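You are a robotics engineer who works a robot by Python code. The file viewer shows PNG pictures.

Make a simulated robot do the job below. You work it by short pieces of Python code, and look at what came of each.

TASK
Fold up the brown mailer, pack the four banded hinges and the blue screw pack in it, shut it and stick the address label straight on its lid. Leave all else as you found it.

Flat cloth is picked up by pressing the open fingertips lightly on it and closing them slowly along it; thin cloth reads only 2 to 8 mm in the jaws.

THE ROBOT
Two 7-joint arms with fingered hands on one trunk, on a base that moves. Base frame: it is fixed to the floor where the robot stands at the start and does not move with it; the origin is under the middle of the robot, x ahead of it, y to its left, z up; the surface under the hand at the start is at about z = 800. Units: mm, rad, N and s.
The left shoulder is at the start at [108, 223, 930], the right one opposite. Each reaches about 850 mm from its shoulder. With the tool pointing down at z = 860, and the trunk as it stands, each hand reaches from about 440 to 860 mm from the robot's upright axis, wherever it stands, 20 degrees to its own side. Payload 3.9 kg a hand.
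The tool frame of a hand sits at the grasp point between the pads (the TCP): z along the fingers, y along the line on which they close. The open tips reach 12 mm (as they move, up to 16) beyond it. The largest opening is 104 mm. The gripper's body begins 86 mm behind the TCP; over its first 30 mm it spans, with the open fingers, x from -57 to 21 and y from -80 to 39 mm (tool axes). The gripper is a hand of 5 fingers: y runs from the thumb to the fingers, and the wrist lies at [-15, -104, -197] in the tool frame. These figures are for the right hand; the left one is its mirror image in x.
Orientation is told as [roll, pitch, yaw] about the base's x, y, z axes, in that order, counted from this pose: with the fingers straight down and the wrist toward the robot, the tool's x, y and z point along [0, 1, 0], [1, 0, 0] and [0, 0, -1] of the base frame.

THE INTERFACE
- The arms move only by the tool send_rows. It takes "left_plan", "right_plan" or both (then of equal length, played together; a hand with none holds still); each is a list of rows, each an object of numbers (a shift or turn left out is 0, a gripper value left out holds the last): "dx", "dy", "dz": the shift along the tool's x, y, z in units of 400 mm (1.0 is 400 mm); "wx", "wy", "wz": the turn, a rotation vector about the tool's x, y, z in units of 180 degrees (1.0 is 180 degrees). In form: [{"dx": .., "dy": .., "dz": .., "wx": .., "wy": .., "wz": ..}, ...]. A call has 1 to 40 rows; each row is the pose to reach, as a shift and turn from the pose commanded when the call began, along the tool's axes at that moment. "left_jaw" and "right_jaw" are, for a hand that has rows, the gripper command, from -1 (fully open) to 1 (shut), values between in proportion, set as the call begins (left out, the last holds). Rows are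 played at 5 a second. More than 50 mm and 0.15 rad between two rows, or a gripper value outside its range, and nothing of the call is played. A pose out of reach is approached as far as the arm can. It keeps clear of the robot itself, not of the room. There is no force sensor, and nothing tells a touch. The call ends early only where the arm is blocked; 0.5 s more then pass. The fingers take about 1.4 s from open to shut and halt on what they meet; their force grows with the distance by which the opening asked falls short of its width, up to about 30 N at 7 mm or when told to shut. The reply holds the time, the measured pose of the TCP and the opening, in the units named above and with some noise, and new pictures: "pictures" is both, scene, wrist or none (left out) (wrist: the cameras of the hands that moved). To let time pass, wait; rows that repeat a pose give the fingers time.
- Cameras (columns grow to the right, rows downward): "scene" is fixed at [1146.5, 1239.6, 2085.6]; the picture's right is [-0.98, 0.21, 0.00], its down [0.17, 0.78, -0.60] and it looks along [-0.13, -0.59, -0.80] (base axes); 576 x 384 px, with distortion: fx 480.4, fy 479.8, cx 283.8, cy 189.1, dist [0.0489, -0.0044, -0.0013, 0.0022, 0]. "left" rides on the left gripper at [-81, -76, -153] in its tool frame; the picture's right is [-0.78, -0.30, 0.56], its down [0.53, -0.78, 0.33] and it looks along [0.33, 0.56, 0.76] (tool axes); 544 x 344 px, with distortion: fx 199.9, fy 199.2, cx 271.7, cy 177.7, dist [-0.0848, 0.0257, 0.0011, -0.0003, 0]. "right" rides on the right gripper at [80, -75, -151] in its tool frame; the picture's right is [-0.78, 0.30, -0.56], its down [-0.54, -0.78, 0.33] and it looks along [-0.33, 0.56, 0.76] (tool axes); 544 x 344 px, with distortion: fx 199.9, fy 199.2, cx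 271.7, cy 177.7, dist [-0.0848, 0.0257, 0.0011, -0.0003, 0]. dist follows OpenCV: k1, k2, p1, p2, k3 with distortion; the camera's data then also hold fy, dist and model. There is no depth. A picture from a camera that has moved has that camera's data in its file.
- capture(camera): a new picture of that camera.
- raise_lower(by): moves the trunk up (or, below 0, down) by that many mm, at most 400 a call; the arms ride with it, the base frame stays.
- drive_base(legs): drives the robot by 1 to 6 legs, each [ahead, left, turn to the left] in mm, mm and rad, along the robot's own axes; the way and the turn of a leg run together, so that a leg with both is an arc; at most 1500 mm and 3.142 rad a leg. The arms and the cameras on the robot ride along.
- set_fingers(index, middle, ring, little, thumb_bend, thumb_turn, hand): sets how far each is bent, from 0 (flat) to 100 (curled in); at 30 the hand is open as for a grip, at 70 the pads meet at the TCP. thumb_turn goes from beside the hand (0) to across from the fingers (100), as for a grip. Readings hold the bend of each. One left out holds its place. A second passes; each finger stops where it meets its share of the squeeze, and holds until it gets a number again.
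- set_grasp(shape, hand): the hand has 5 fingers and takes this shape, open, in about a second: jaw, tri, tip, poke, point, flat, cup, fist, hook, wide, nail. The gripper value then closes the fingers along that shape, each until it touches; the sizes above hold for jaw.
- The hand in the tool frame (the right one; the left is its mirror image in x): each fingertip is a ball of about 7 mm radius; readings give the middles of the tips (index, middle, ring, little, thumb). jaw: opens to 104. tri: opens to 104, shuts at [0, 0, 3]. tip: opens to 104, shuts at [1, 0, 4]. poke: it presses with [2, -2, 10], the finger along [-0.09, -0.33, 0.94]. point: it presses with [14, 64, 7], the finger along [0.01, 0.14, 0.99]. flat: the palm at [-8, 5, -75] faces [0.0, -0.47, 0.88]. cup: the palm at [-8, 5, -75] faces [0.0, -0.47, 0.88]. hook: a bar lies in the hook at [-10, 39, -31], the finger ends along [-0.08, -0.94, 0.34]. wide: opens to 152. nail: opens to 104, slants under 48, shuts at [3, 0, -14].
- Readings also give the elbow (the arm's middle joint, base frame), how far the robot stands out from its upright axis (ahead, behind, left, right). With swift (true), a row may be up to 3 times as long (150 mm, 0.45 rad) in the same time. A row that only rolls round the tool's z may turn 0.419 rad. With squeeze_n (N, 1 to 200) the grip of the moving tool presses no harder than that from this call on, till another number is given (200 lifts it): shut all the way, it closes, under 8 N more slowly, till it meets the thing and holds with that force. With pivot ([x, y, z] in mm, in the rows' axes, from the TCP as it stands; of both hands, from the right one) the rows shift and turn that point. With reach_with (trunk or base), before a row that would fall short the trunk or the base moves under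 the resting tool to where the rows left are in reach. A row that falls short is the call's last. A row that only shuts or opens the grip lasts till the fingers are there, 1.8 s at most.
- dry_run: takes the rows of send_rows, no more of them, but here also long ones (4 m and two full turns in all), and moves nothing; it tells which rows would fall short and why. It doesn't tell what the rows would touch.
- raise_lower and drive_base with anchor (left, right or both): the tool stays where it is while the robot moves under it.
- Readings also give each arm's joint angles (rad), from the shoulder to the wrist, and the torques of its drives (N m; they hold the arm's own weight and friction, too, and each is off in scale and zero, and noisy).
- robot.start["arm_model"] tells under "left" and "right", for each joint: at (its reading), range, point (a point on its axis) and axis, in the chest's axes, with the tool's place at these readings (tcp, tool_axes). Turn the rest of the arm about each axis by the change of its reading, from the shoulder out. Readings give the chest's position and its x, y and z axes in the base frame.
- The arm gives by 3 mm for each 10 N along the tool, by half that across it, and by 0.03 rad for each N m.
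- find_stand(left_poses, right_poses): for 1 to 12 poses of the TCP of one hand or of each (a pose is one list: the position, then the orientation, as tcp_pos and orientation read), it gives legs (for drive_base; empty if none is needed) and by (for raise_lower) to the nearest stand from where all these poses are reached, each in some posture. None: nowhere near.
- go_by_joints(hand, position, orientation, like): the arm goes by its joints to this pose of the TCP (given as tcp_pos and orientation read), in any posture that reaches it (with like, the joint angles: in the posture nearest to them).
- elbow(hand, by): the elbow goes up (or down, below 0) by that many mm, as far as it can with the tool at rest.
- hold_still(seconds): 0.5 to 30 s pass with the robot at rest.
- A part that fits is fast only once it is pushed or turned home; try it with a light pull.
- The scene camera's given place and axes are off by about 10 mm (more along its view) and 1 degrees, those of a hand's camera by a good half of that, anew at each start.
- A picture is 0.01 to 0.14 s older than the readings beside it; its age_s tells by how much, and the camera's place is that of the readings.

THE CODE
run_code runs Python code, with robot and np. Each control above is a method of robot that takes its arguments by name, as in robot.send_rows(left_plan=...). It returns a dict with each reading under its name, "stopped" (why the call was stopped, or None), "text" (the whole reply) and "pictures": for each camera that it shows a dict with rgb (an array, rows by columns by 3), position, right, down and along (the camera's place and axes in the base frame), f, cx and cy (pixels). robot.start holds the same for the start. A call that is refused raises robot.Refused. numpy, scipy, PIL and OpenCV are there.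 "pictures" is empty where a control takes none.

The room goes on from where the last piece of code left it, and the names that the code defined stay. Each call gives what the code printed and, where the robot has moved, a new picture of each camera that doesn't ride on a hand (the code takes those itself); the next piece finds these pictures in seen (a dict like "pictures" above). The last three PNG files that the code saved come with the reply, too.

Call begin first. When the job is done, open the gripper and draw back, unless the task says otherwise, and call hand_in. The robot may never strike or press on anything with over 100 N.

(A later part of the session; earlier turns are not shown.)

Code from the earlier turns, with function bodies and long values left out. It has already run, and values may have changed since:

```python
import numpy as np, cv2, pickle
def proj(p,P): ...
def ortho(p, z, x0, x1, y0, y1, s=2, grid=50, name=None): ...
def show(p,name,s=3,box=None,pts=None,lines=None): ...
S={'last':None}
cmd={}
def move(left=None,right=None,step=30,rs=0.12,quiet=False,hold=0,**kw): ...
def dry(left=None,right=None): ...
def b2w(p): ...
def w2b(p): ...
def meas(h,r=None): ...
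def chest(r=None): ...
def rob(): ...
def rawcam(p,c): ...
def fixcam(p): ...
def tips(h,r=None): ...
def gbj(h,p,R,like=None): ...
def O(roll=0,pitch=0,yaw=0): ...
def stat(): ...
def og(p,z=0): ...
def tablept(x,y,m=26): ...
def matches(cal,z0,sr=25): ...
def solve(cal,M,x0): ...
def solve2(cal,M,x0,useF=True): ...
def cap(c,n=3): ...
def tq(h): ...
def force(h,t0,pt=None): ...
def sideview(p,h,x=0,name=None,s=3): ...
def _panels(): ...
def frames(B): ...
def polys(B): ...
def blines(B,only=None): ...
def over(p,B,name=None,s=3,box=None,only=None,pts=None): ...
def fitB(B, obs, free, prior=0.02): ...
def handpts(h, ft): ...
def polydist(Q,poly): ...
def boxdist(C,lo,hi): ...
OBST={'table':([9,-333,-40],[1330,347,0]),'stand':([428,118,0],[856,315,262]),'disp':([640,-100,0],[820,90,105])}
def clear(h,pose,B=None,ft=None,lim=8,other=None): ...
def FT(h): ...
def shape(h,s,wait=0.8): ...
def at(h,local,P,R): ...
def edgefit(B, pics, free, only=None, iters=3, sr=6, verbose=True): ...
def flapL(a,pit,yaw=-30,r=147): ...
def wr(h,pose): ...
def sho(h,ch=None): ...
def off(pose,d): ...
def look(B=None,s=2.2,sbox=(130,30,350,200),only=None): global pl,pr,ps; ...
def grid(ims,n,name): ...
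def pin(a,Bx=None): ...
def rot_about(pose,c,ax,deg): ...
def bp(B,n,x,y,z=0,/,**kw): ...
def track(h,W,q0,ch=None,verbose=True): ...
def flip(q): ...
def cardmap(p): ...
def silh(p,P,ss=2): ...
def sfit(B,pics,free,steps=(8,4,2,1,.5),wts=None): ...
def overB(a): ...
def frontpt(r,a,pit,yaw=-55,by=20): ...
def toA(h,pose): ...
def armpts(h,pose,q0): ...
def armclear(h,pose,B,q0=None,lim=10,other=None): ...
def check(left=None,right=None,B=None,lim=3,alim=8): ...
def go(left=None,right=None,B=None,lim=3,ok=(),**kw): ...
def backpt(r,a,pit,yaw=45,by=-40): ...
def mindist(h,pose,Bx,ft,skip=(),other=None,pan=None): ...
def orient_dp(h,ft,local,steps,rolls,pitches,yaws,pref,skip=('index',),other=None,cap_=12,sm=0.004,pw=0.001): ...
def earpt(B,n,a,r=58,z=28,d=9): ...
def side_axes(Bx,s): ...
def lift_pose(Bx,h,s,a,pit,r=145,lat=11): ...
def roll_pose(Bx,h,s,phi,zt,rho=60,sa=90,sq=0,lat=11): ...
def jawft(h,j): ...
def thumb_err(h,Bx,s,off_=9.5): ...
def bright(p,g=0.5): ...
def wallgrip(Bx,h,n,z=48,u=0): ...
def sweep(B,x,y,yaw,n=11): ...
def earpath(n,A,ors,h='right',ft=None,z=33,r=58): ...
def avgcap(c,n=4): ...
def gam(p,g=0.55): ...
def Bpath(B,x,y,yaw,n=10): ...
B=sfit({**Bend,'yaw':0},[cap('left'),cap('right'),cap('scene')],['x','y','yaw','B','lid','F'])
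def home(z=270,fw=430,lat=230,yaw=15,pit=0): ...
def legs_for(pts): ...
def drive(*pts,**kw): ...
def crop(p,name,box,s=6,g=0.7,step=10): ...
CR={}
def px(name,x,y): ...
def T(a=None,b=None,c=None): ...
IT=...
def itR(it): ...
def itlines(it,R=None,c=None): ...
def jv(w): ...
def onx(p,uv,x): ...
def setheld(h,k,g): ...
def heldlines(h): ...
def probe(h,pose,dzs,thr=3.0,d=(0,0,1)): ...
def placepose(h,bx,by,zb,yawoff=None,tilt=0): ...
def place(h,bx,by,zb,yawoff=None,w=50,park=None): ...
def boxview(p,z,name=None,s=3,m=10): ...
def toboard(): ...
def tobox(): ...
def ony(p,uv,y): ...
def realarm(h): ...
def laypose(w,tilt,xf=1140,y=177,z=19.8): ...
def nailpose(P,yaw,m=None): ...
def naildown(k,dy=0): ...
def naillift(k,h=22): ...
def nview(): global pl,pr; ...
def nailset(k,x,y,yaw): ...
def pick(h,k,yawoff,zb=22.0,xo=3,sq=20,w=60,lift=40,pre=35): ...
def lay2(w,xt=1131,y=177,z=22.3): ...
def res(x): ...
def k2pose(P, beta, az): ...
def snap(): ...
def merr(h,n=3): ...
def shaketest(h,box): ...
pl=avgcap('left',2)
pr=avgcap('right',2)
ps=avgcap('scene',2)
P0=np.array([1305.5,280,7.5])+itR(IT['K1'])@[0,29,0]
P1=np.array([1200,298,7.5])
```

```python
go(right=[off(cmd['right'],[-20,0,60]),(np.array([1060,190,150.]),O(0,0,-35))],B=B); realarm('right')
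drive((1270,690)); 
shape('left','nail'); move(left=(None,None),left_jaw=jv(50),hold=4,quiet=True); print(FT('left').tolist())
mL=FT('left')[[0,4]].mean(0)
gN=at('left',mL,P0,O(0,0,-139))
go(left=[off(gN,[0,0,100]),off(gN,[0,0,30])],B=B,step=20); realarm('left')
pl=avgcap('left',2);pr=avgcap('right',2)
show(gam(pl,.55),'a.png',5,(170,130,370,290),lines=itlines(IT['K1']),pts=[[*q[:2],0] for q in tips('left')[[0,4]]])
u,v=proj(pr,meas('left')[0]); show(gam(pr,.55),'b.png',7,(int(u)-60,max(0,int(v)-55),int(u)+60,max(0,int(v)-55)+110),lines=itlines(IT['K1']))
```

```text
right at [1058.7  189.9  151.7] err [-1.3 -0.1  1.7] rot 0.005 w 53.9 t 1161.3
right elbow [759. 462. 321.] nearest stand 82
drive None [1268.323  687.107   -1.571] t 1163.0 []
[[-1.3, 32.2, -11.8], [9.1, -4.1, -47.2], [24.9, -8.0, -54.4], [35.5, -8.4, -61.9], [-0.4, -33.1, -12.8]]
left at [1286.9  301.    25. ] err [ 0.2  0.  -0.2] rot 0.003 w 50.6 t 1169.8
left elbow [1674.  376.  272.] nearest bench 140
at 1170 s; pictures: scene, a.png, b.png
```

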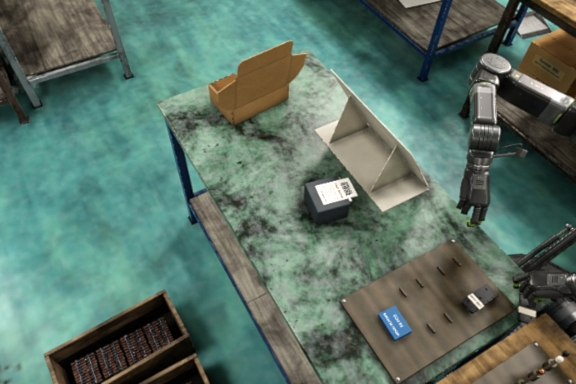

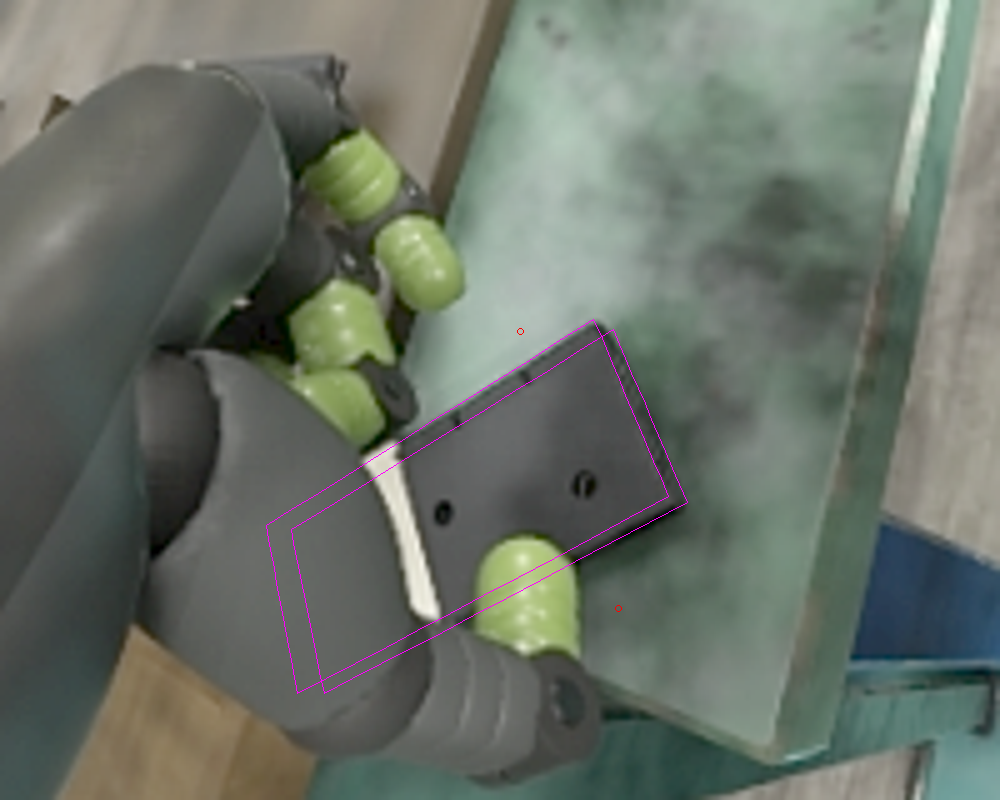

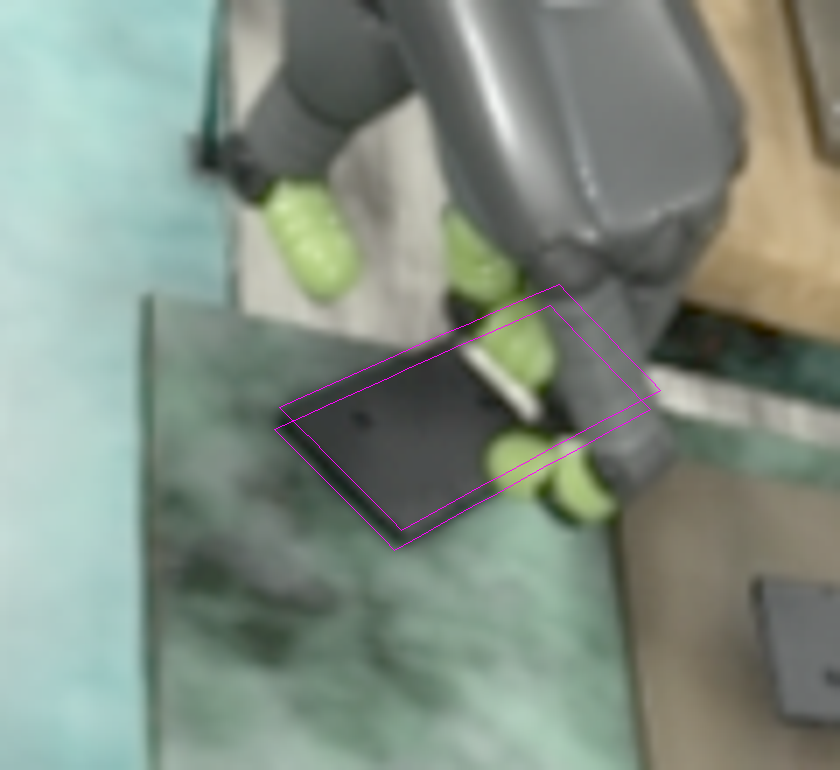

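```python
go(left=off(gN,[0,0,12]),step=6,hold=1); e=merr('left'); gN2=off(gN,-0.8*e*[1,1,0])
dz=probe('left',gN2,[6,4,2.5,1,-0.5,-2,-3.5],thr=2.5)
go(left=(None,None),left_jaw=1,squeeze_n=5,hold=6); print(tips('left')[[0,4]].round(1).tolist())
zc=cmd['left'][0][2]-gN[0][2]+2.0
WW=[off(at('left',mL,P0+(P1-P0)*t+[0,7*np.sin(np.pi*t),0],O(0,0,-139+49*t)),[0,0,zc]-0.8*e*[1,1,0]) for t in np.linspace(0,1,7)]
go(left=WW[:3],step=3,rs=0.03,hold=1); print(tips('left')[[0,4]].round(1).tolist())
pl=avgcap('left',2);pr=avgcap('right',2)
show(gam(pl,.55),'a.png',5,(170,130,370,290))
u,v=proj(pr,meas('left')[0]); show(gam(pr,.55),'b.png',7,(int(u)-60,max(0,int(v)-55),int(u)+60,max(0,int(v)-55)+110))
```

```text
left at [1286.7  301.6    6.1] err [ 0.   0.6 -1.1] rot 0.003 w 50.6 t 1170.8
4 [1286.6  300.6   -0.2] [1.3 1.1 2.3] [[1261.5, 280.5, 11.7], [1295.8, 296.6, 47.0], [1311.4, 322.7, 12.5]]
2.5 [1284.6  300.8   -2.5] [1.  0.7 1.6] [[1259.5, 280.7, 9.4], [1293.8, 296.8, 44.7], [1309.3, 322.9, 10.2]]
1 [1285.6  302.4   -3.7] [ 0.2 -0.1  0.6] [[1260.5, 282.3, 8.2], [1294.8, 298.3, 43.5], [1310.4, 324.5, 9.0]]
-0.5 [1284.1  301.2   -3.4] [ 1.2 -0.6  4.1] [[1259.0, 281.1, 8.6], [1293.3, 297.2, 43.8], [1309.2, 323.3, 9.4]]
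left at [1284.2  300.5   -5.4] err [-2.5  0.1 -0.1] rot 0.003 w 40.6 t 1176.1
[[1263.0, 283.7, 9.5], [1304.9, 319.0, 9.0]]
left at [1256.6  306.    -2.5] err [-1.6  0.7  0.8] rot 0.004 w 40.6 t 1178.8
[[1241.1, 283.8, 12.3], [1269.8, 330.0, 12.4]]
at 1179 s; pictures: scene, a.png, b.png
```

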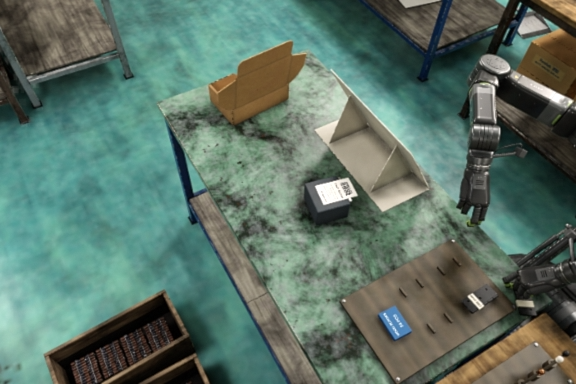

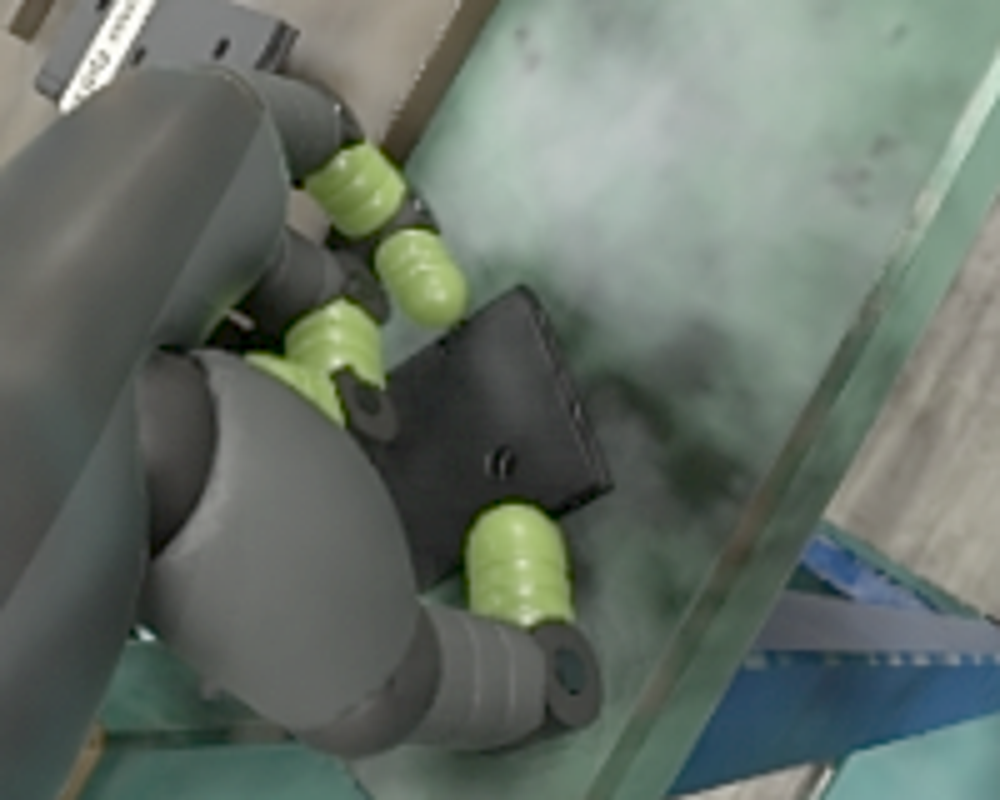

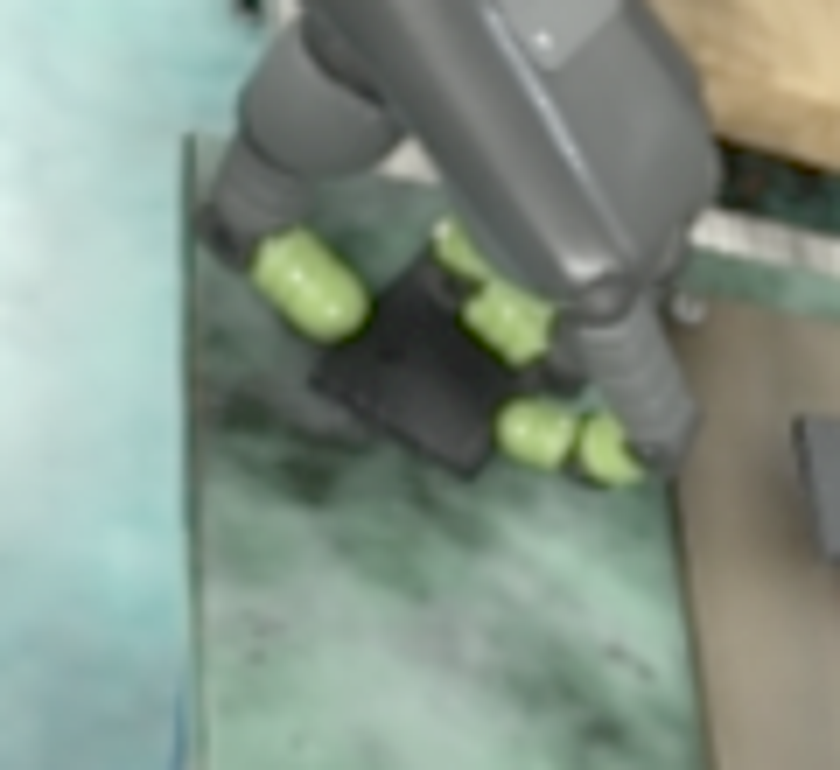

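```python
go(right=(np.array([960,230,170.]),O(0,0,-50)),B=B); realarm('right')
go(left=[off(w,[0,0,-1]) for w in WW[3:]]+[off(WW[-1],[-60,-3,-1])],step=4,rs=0.03,hold=1); print(tips('left')[[0,4]].round(1).tolist())
go(left=(None,None),left_jaw=jv(52),hold=4)
go(left=off(cmd['left'],[0,0,15]),step=5); go(left=off(cmd['left'],[65,10,45]),step=15)
pl=avgcap('left',2);pr=avgcap('right',2)
ortho(gam(pl,.6),8,1090,1250,230,370,s=5,grid=10,name='a.png'); ortho(gam(pr,.6),8,1090,1250,230,370,s=5,grid=10,name='b.png')
```

```text
right at [960.9 228.8 169.5] err [ 0.9 -1.2 -0.5] rot 0.007 w 53.9 t 1180.0
right elbow [730. 560. 311.] nearest stand 100
left at [1139.8  294.6   -3.1] err [-1.1  0.6  1.2] rot 0.001 w 40.7 t 1187.7
[[1138.7, 267.8, 12.5], [1138.3, 323.0, 11.5]]
left at [1138.4  298.6   -3. ] err [-2.4  4.7  1.3] rot 0.008 w 51.2 t 1189.8
left at [1139.8  293.2   10.1] err [-1.1 -0.8 -0.6] rot 0.001 w 52.1 t 1190.9
left at [1205.   305.5   55.1] err [-0.9  1.5 -0.6] rot 0.001 w 51.1 t 1192.6
at 1193 s; pictures: scene, a.png, b.png
```

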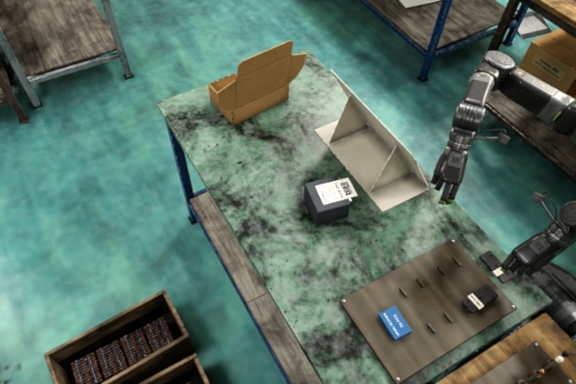

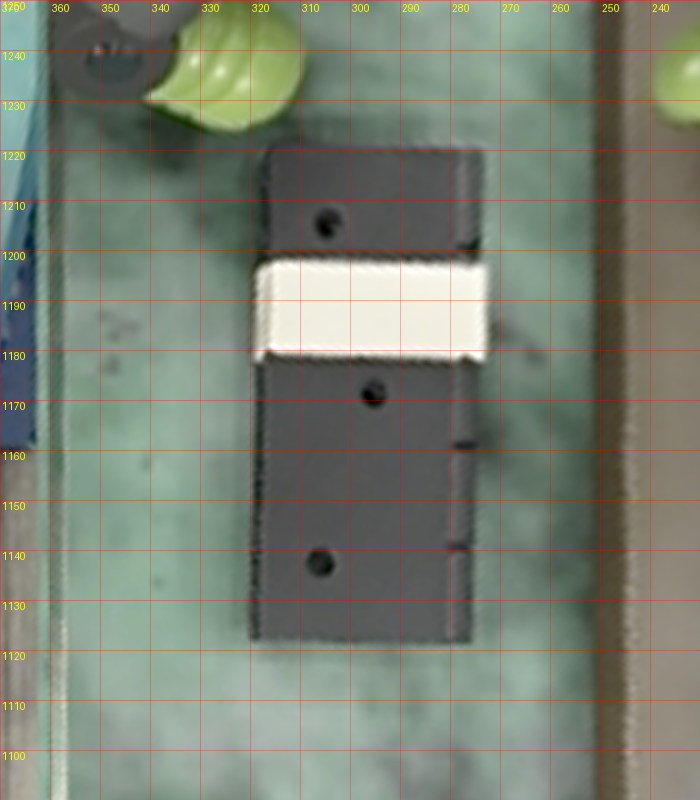

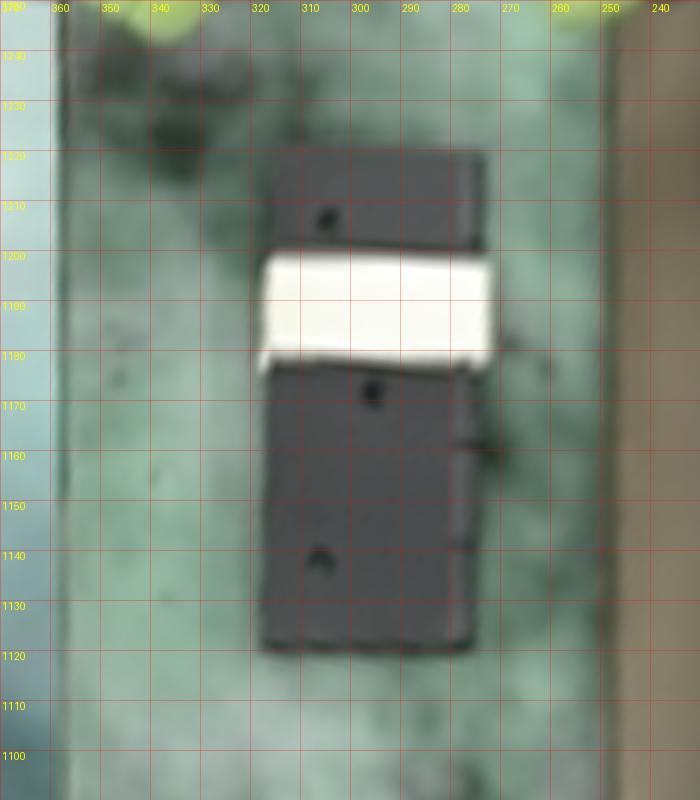

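```python
IT['K1'].update(c=[1171.3,295.5,4],yaw=88.5,pit=0)
go(left=[off(cmd['left'],[60,20,80]),(np.array([1370,320,130.]),O(0,-5,-140))],B=B); realarm('left')
drive((1270,650),anchor='both')
shape('right','jaw'); move(right=(None,None),right_jaw=jv(56),hold=3,quiet=True)
gF=at('right',[-2,0,3.5],[1228.3,167.5,24.6],O(0,-7,2))
go(right=[off(gF,[-40,10,110]),off(gF,[0,0,30])],B=B); realarm('right')
go(right=[off(gF,[0,0,8]),off(gF,[0,0,3])],step=6,hold=1); e=merr('right'); gF2=off(gF,-e)
go(right=gF2,step=2,hold=1); print(tips('right').round(1).tolist())
go(right=(None,None),right_jaw=1,squeeze_n=15,hold=6); print(tips('right').round(1).tolist())
def two(h,s=7):
    global pl,pr
    pl=avgcap('left',2);pr=avgcap('right',2); own,oth=(pl,pr) if h=='left' else (pr,pl)
    crop(own,'a.png',(190,120,360,290),5,g=.5,step=20)
    u,v=proj(oth,meas(h)[0]); u=int(np.clip(u,55,489)); v=int(np.clip(v,50,294)); crop(oth,'b.png',(u-55,v-50,u+55,v+50),8,g=.5)
two('right')
```

```text
left at [1368.6  321.4  129.8] err [-1.4  1.4 -0.2] rot 0.002 w 51.1 t 1195.5
left elbow [1764.  465.  305.] nearest pin0 214
drive None [1269.168  667.167   -1.571] t 1197.0 [('cut short', 'leg 1')]
right at [1227.3  170.9   57. ] err [-0.5  1.4 -1.1] rot 0.003 w 55.7 t 1203.5
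right elbow [870. 348. 271.] nearest stand2 61
right at [1226.9  169.7   31.5] err [-1.   0.2  0.4] rot 0.002 w 55.7 t 1205.6
right at [1228.8  169.7   28.2] err [0.  0.4 0.5] rot 0.002 w 55.8 t 1206.9
[[1264.5, 177.1, 28.8], [1264.4, 159.3, 28.8], [1265.0, 142.4, 32.7], [1267.2, 128.9, 45.0], [1194.1, 168.3, 20.5]]
right at [1229.   169.7   27.7] err [ 0.2  0.5 -0. ] rot 0.002 w 38.7 t 1209.3
[[1255.6, 176.7, 27.0], [1255.3, 159.7, 26.8], [1255.0, 143.1, 30.6], [1250.7, 128.3, 42.8], [1201.3, 169.3, 21.6]]
at 1209 s; pictures: scene, a.png, b.png
```

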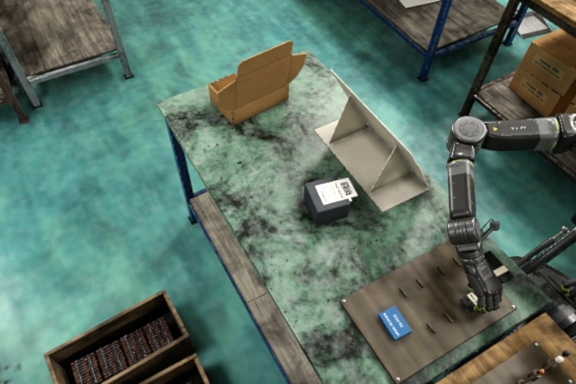

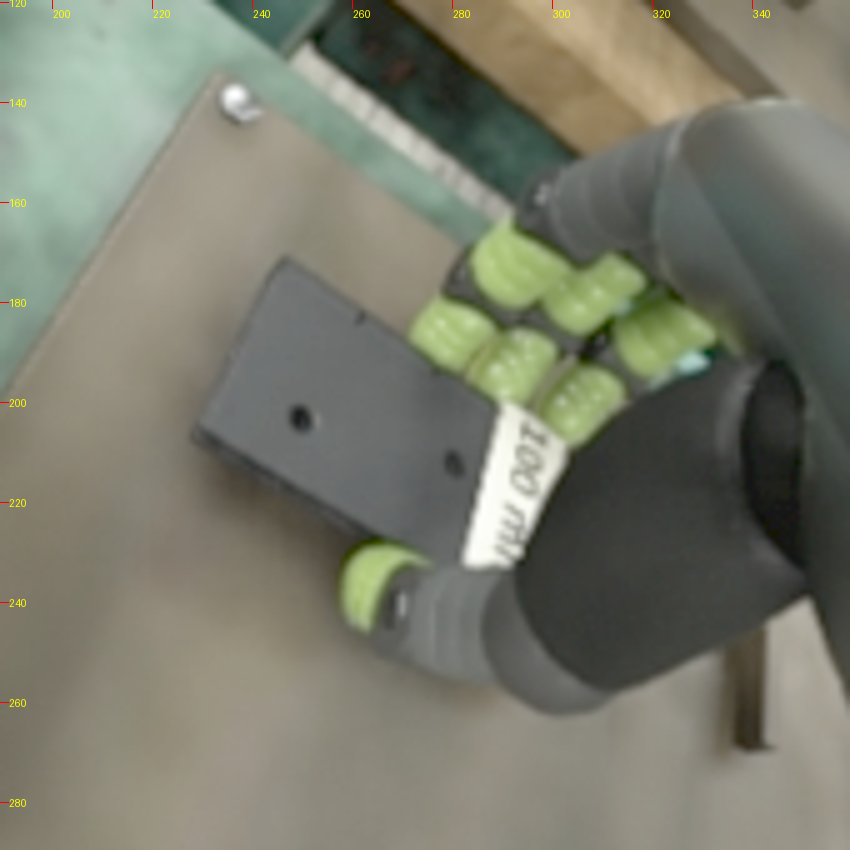

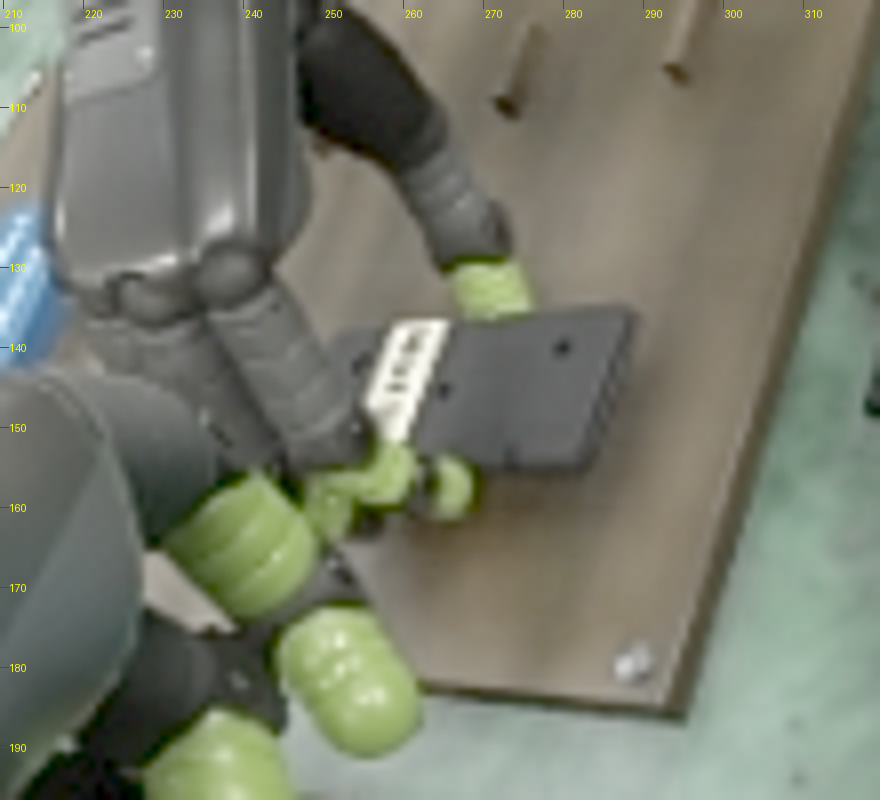

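```python
m=np.array([-2,0,3.5])
W=[off(at('right',m,[1240,167.5,25.5],O(0,-5,2)),-e),off(at('right',m,[1251,167.5,24.5],O(0,2,2)),-e),off(at('right',m,[1254,167.5,22.5],O(0,5,2)),-e)]
go(right=W,step=3,rs=0.03,hold=1); print(tips('right').round(1).tolist())
go(right=(None,None),right_jaw=jv(52),hold=4)
gG=off(at('right',m,[1253,167.5,20],O(0,0,2)),-e)
go(right=off(gG,[0,0,2.5]),step=2,rs=0.03,hold=1)
probe('right',gG,[2,0.5,-1,-2.5],thr=2.0)
two('right')
```

```text
right at [1254.4  170.8   25.6] err [-0.8  1.5 -0. ] rot 0.003 w 38.5 t 1211.8
[[1278.4, 177.4, 19.3], [1280.0, 160.7, 19.2], [1280.4, 144.1, 23.1], [1278.8, 129.3, 36.0], [1226.3, 170.4, 25.5]]
right at [1253.2  171.    27.4] err [-2.   1.8  1.8] rot 0.002 w 52.5 t 1213.9
right at [1252.5  170.    24.8] err [-1.4  0.7 -0.8] rot 0.002 w 52.5 t 1215.1
0.5 [1252.8  170.3   25.1] [-0.9  0.   3. ] [[1285.5, 178.4, 21.6], [1286.2, 160.3, 20.4], [1219.0, 169.3, 22.3]]
at 1216 s; pictures: scene, a.png, b.png
```

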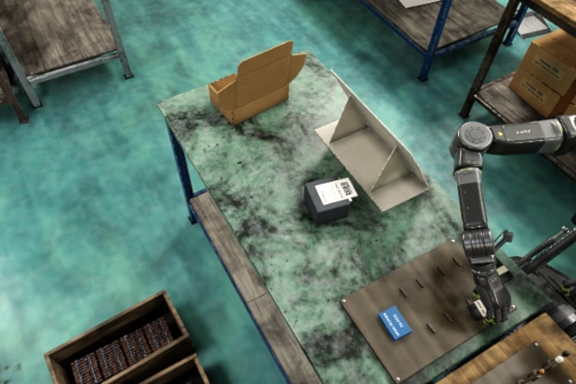

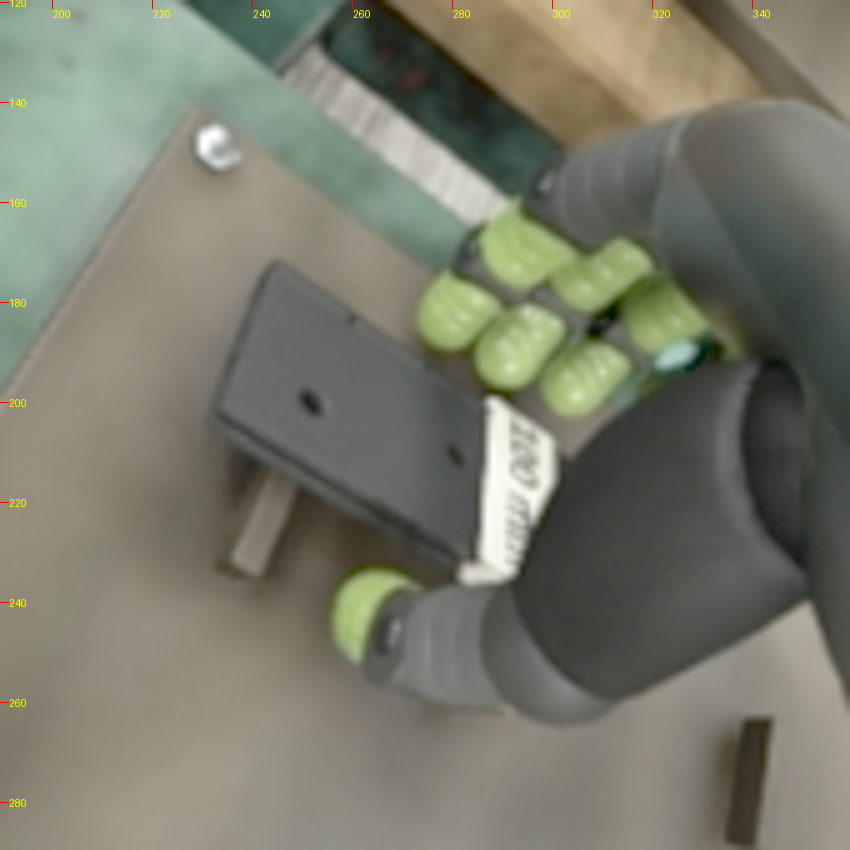

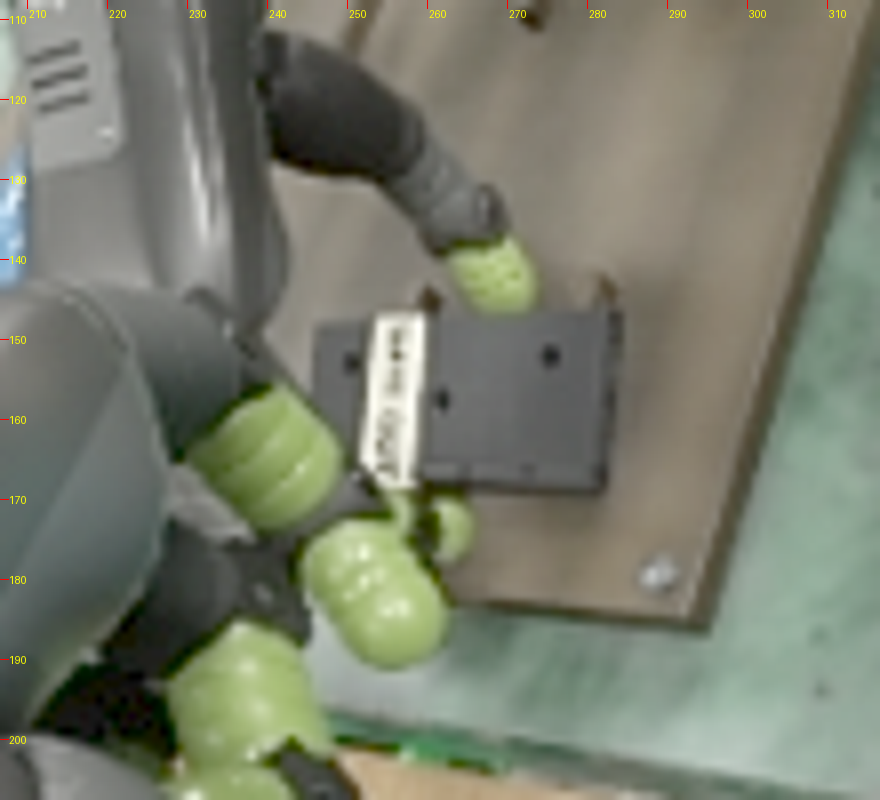

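```python
zc=cmd['right'][0][2]-gG[0][2]+0.5
for w in (42,34,26,18,11):
    xc=1280-(w+14.5)/2
    move(right=off(at('right',m,[xc,167.5,20+zc],O(0,0,2)),-e),right_jaw=jv(w),squeeze_n=12,step=2,hold=2,quiet=True); print(w,S['last']['right_width'],tips('right')[[0,1,2,4]].round(1).tolist())
two('right')
```

```text
42 41.1 [[1277.1, 177.1, 20.6], [1277.6, 159.7, 20.4], [1279.3, 143.4, 24.3], [1221.6, 169.7, 20.7]]
34 24.6 [[1273.5, 177.8, 20.4], [1274.3, 160.5, 21.7], [1273.1, 144.2, 24.3], [1237.7, 169.8, 21.6]]
26 24.0 [[1276.8, 178.2, 20.6], [1277.6, 161.0, 21.9], [1276.4, 144.6, 24.5], [1238.9, 170.4, 21.4]]
18 15.7 [[1276.5, 177.4, 21.2], [1278.5, 160.4, 21.7], [1278.2, 143.8, 23.9], [1255.5, 171.0, 23.2]]
11 12.0 [[1278.3, 176.9, 20.5], [1280.0, 160.4, 21.1], [1278.6, 143.4, 24.3], [1258.4, 172.0, 22.2]]
at 1222 s; pictures: scene, a.png, b.png
```

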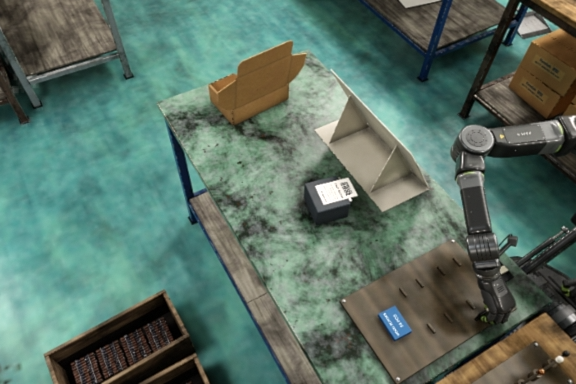

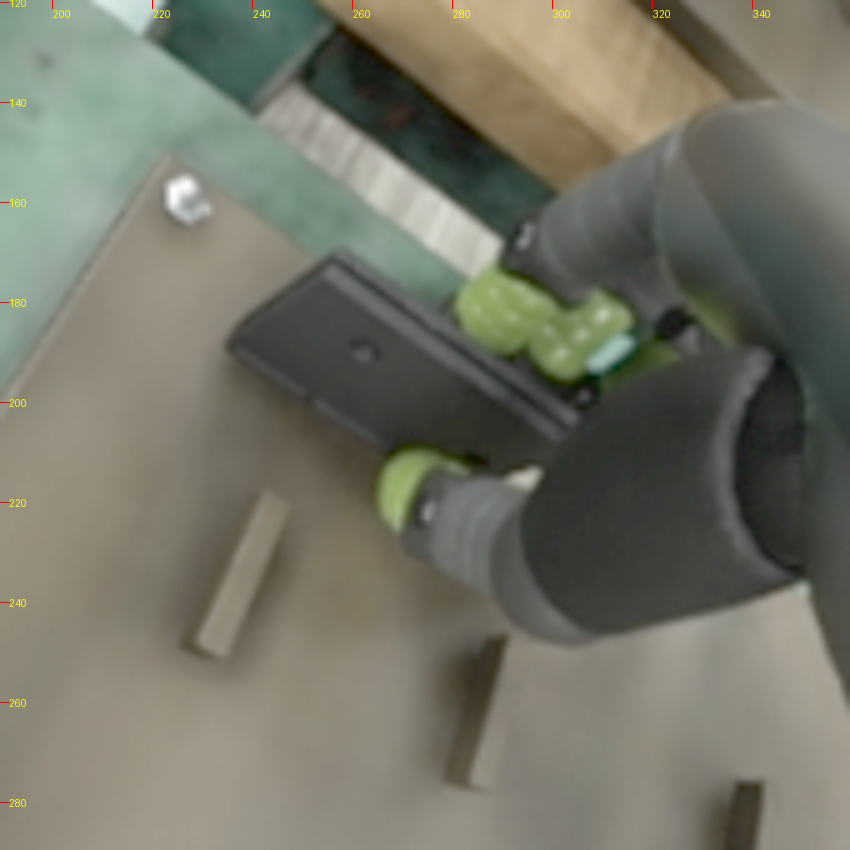

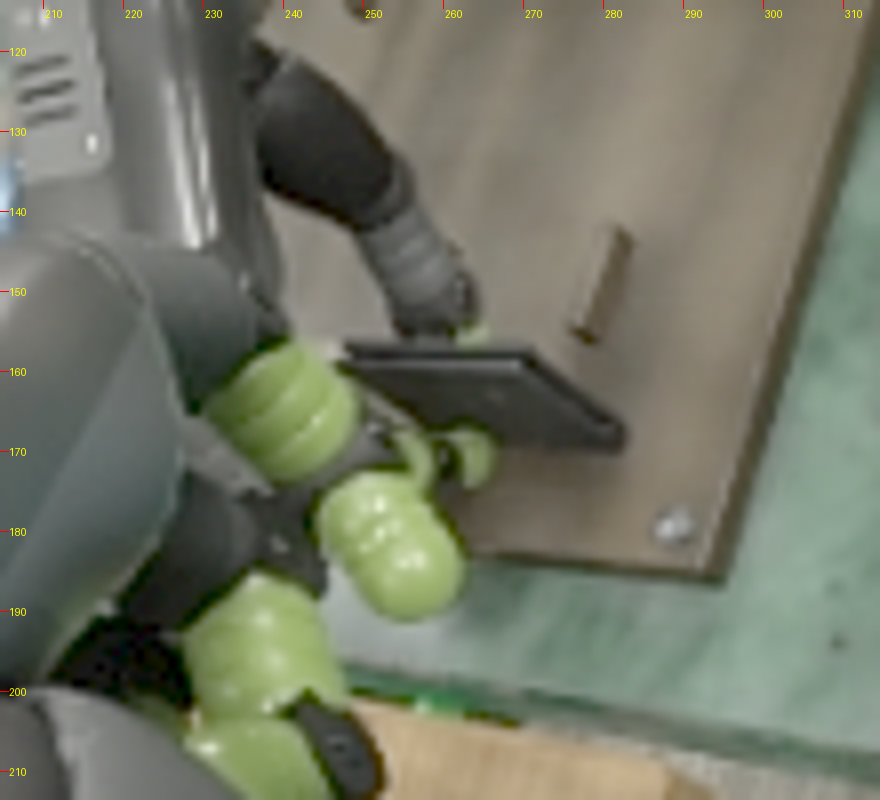

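```python
p,R=cmd['right']
go(right=(None,None),right_jaw=jv(16),hold=3)
go(right=(p+[1,-2,20],R),step=3,hold=1); print(tips('right')[[0,1,2,4]].round(1).tolist())
go(right=(None,None),right_jaw=1,squeeze_n=25,hold=5); print(tips('right')[[0,1,2,4]].round(1).tolist())
go(right=off(cmd['right'],[0,0,15]),step=4,hold=1); print(tips('right')[[0,1,2,4]].round(1).tolist())
two('right')
```

```text
right at [1267.   170.8   23.7] err [-1.2  1.6 -0.4] rot 0.002 w 16.1 t 1223.9
right at [1268.5  169.1   43.2] err [-0.7  1.9 -0.9] rot 0.002 w 17.2 t 1225.8
[[1282.7, 175.1, 39.7], [1283.7, 158.5, 39.5], [1284.0, 143.3, 43.7], [1251.8, 168.3, 40.5]]
right at [1268.2  169.2   42.9] err [-1.   2.  -1.2] rot 0.002 w 2.3 t 1227.6
[[1276.9, 173.5, 38.6], [1273.8, 158.1, 39.2], [1272.2, 141.1, 42.1], [1259.5, 170.5, 40.6]]
right at [1267.7  167.8   59.6] err [-1.4  0.5  0.5] rot 0.002 w 2.3 t 1228.9
[[1276.5, 172.1, 55.3], [1273.3, 156.7, 55.9], [1271.7, 139.7, 58.8], [1258.3, 169.0, 57.8]]
at 1229 s; pictures: scene, a.png, b.png
```

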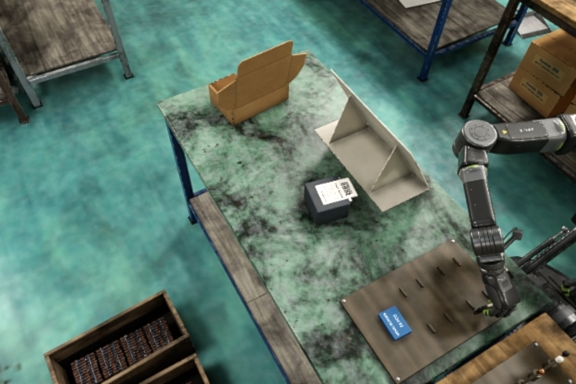

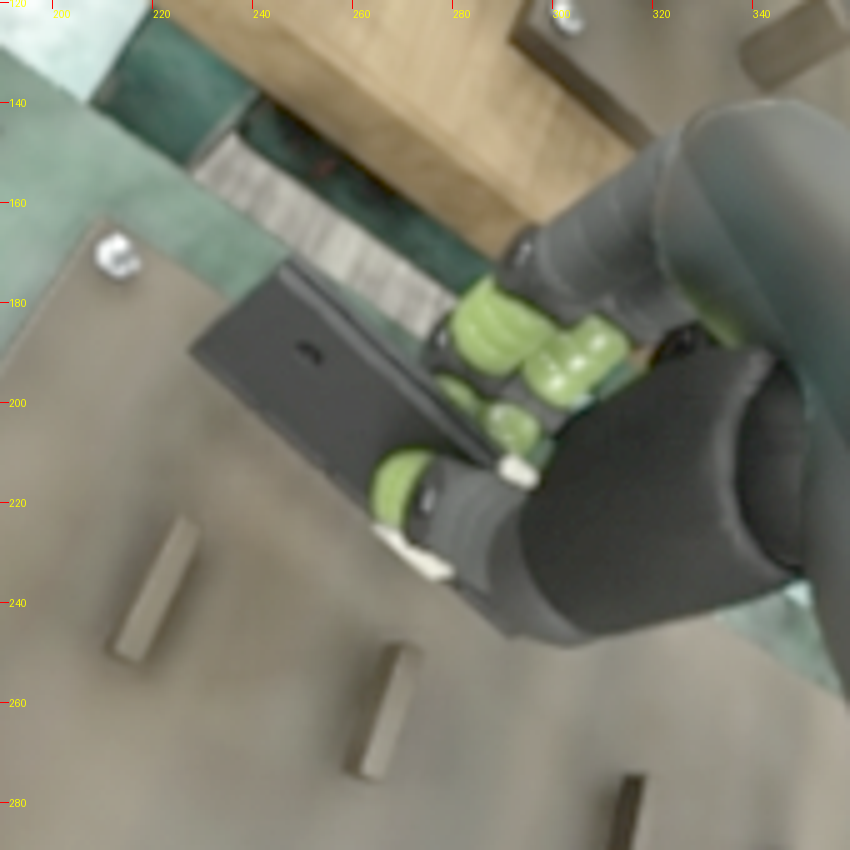

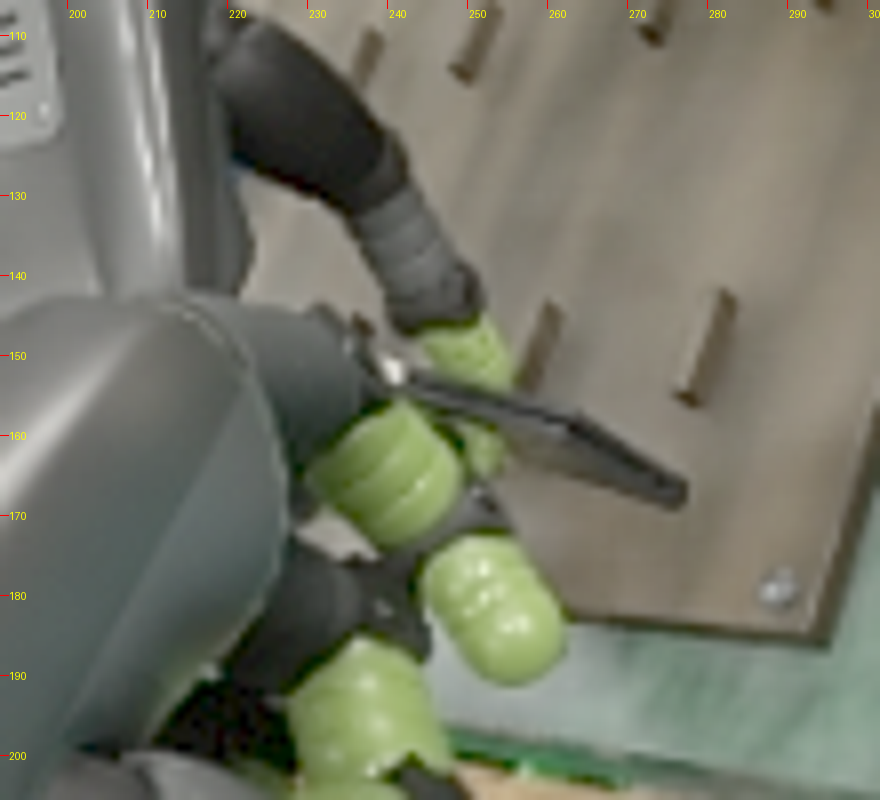

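```python
go(right=[off(cmd['right'],[-20,0,25]),(np.array([1060,170,90.]),O(0,0,-35)),(np.array([945,190,60.]),O(0,0,-70))],B=B,step=20,rs=0.1); realarm('right')
ref_r=cap('right'); t_ref=S['last']['time']
def naildownL(k,yaw):
    it=IT[k]; move(left=(None,None),left_jaw=jv(50),hold=3,quiet=True)
    P=np.array(it['c'],float); P[2]+=4
    g=at('left',FT('left')[[0,4]].mean(0),P,O(0,0,yaw))
    go(left=[off(g,[0,0,60])],B=B); go(left=[off(g,[0,0,14])],step=8,hold=1); realarm('left')
    e=merr('left'); g=off(g,-0.8*e*[1,1,0])
    probe('left',g,[6,4,2.5,1,-0.5,-2,-3.5],thr=3.0)
naildownL('K1',-91.5)
two('left'); print(S['last']['right_width'])
```

```text
right at [943.2 191.7  60.9] err [-1.8  1.7  0.9] rot 0.002 w 1.8 t 1233.8
right elbow [731. 539. 298.] nearest stand2 29
left at [1171.5  294.7   56.3] err [-0.7 -0.3  0.8] rot 0.002 w 49.7 t 1237.0
left at [1170.8  293.4   10.7] err [-1.4 -1.5  1.3] rot 0.002 w 49.7 t 1238.6
left elbow [1474.  301.  236.] nearest pin0 96
4 [1171.8  294.6   -0.4] [0.5 0.8 1. ] [[1170.6, 262.2, 12.5], [1181.0, 296.8, 47.6], [1171.2, 328.0, 11.8]]
2.5 [1171.9  294.4   -0.7] [-0.3  0.8  2.9] [[1170.4, 262.6, 11.6], [1181.0, 296.6, 47.3], [1171.3, 327.8, 11.5]]
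1 [1171.8  294.9   -1.3] [0.1 1.1 6.6] [[1170.4, 263.2, 11.2], [1181.0, 297.4, 46.7], [1171.1, 328.4, 10.7]]
2.1
at 1242 s; pictures: scene, a.png, b.png
```

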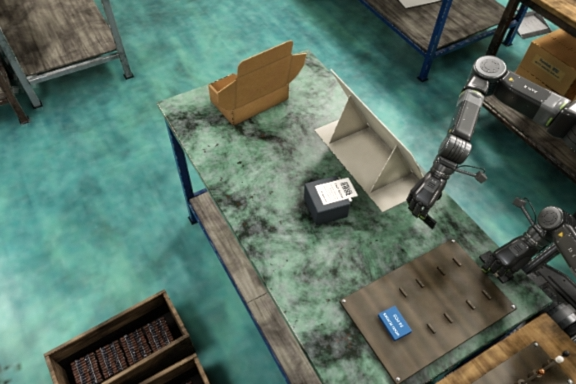

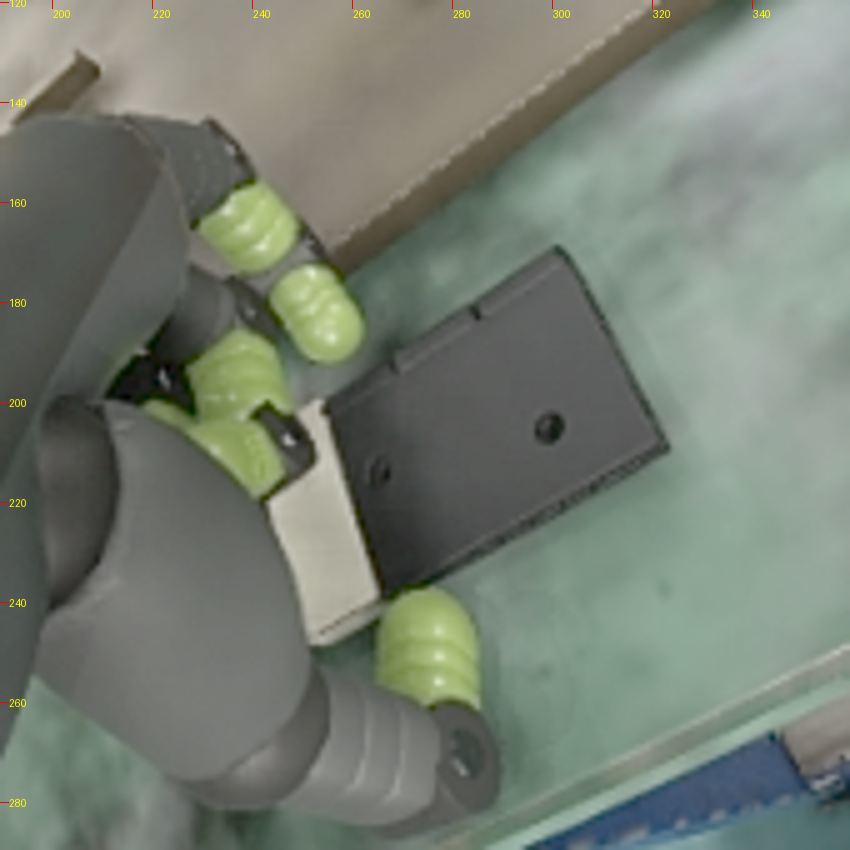

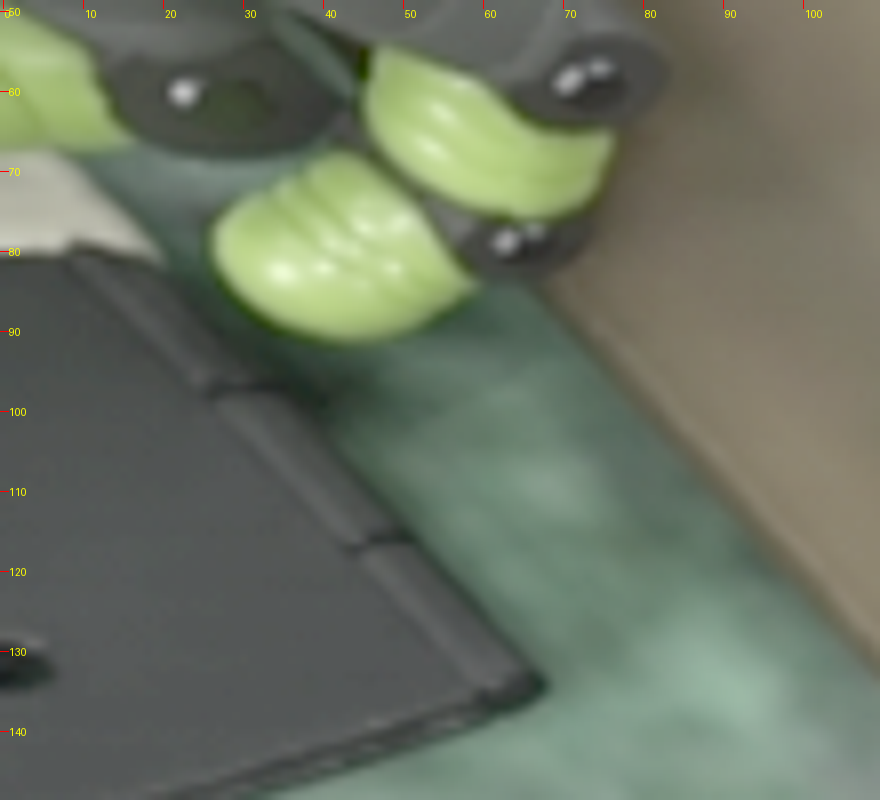

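```python
g=off(cmd['left'],[0,3,0])
go(left=off(cmd['left'],[0,0,4]),step=2); 
probe('left',g,[4,2,0.5,-1,-2.5,-4],thr=3.5)
go(left=(None,None),left_jaw=1,squeeze_n=5,hold=6); print(tips('left')[[0,4]].round(1).tolist())
g0=cmd['left']; IT['K1']['c'][1]=meas('left')[0][1]; setheld('left','K1',(meas('left')[0],g0[1]))
go(left=off(g0,[0,0,12]),step=4,hold=1); print(tips('left')[[0,4]].round(1).tolist())
two('left'); show(gam(pl,.5),'a.png',5,(190,120,360,290),lines=heldlines('left'))
```

```text
left at [1173.3  295.2   -0.3] err [-0.1 -1.  -0.7] rot 0.002 w 50.0 t 1243.0
2 [1172.1  297.6   -1.4] [ 0.5 -0.2  0.2] [[1171.1, 265.9, 10.5], [1181.3, 299.8, 46.6], [1171.5, 331.1, 10.9]]
0.5 [1172.7  297.1   -2.4] [ 0.1 -0.   1.6] [[1171.7, 265.4, 9.6], [1181.9, 299.4, 45.6], [1172.1, 330.6, 9.8]]
-1 [1171.4  297.4   -3.5] [0.7 0.9 6.2] [[1169.7, 265.3, 9.1], [1180.6, 299.9, 44.5], [1170.8, 331.0, 8.5]]
left at [1172.3  296.6   -5.5] err [-1.  -2.5 -0.9] rot 0.001 w 40.1 t 1247.5
[[1170.3, 269.9, 7.8], [1172.5, 325.3, 9.4]]
left at [1171.9  298.2    7.6] err [-1.4 -0.9  0.2] rot 0.001 w 26.2 t 1248.8
[[1169.3, 279.5, 21.8], [1170.4, 319.7, 22.7]]
at 1250 s; pictures: scene, b.png, a.png
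```

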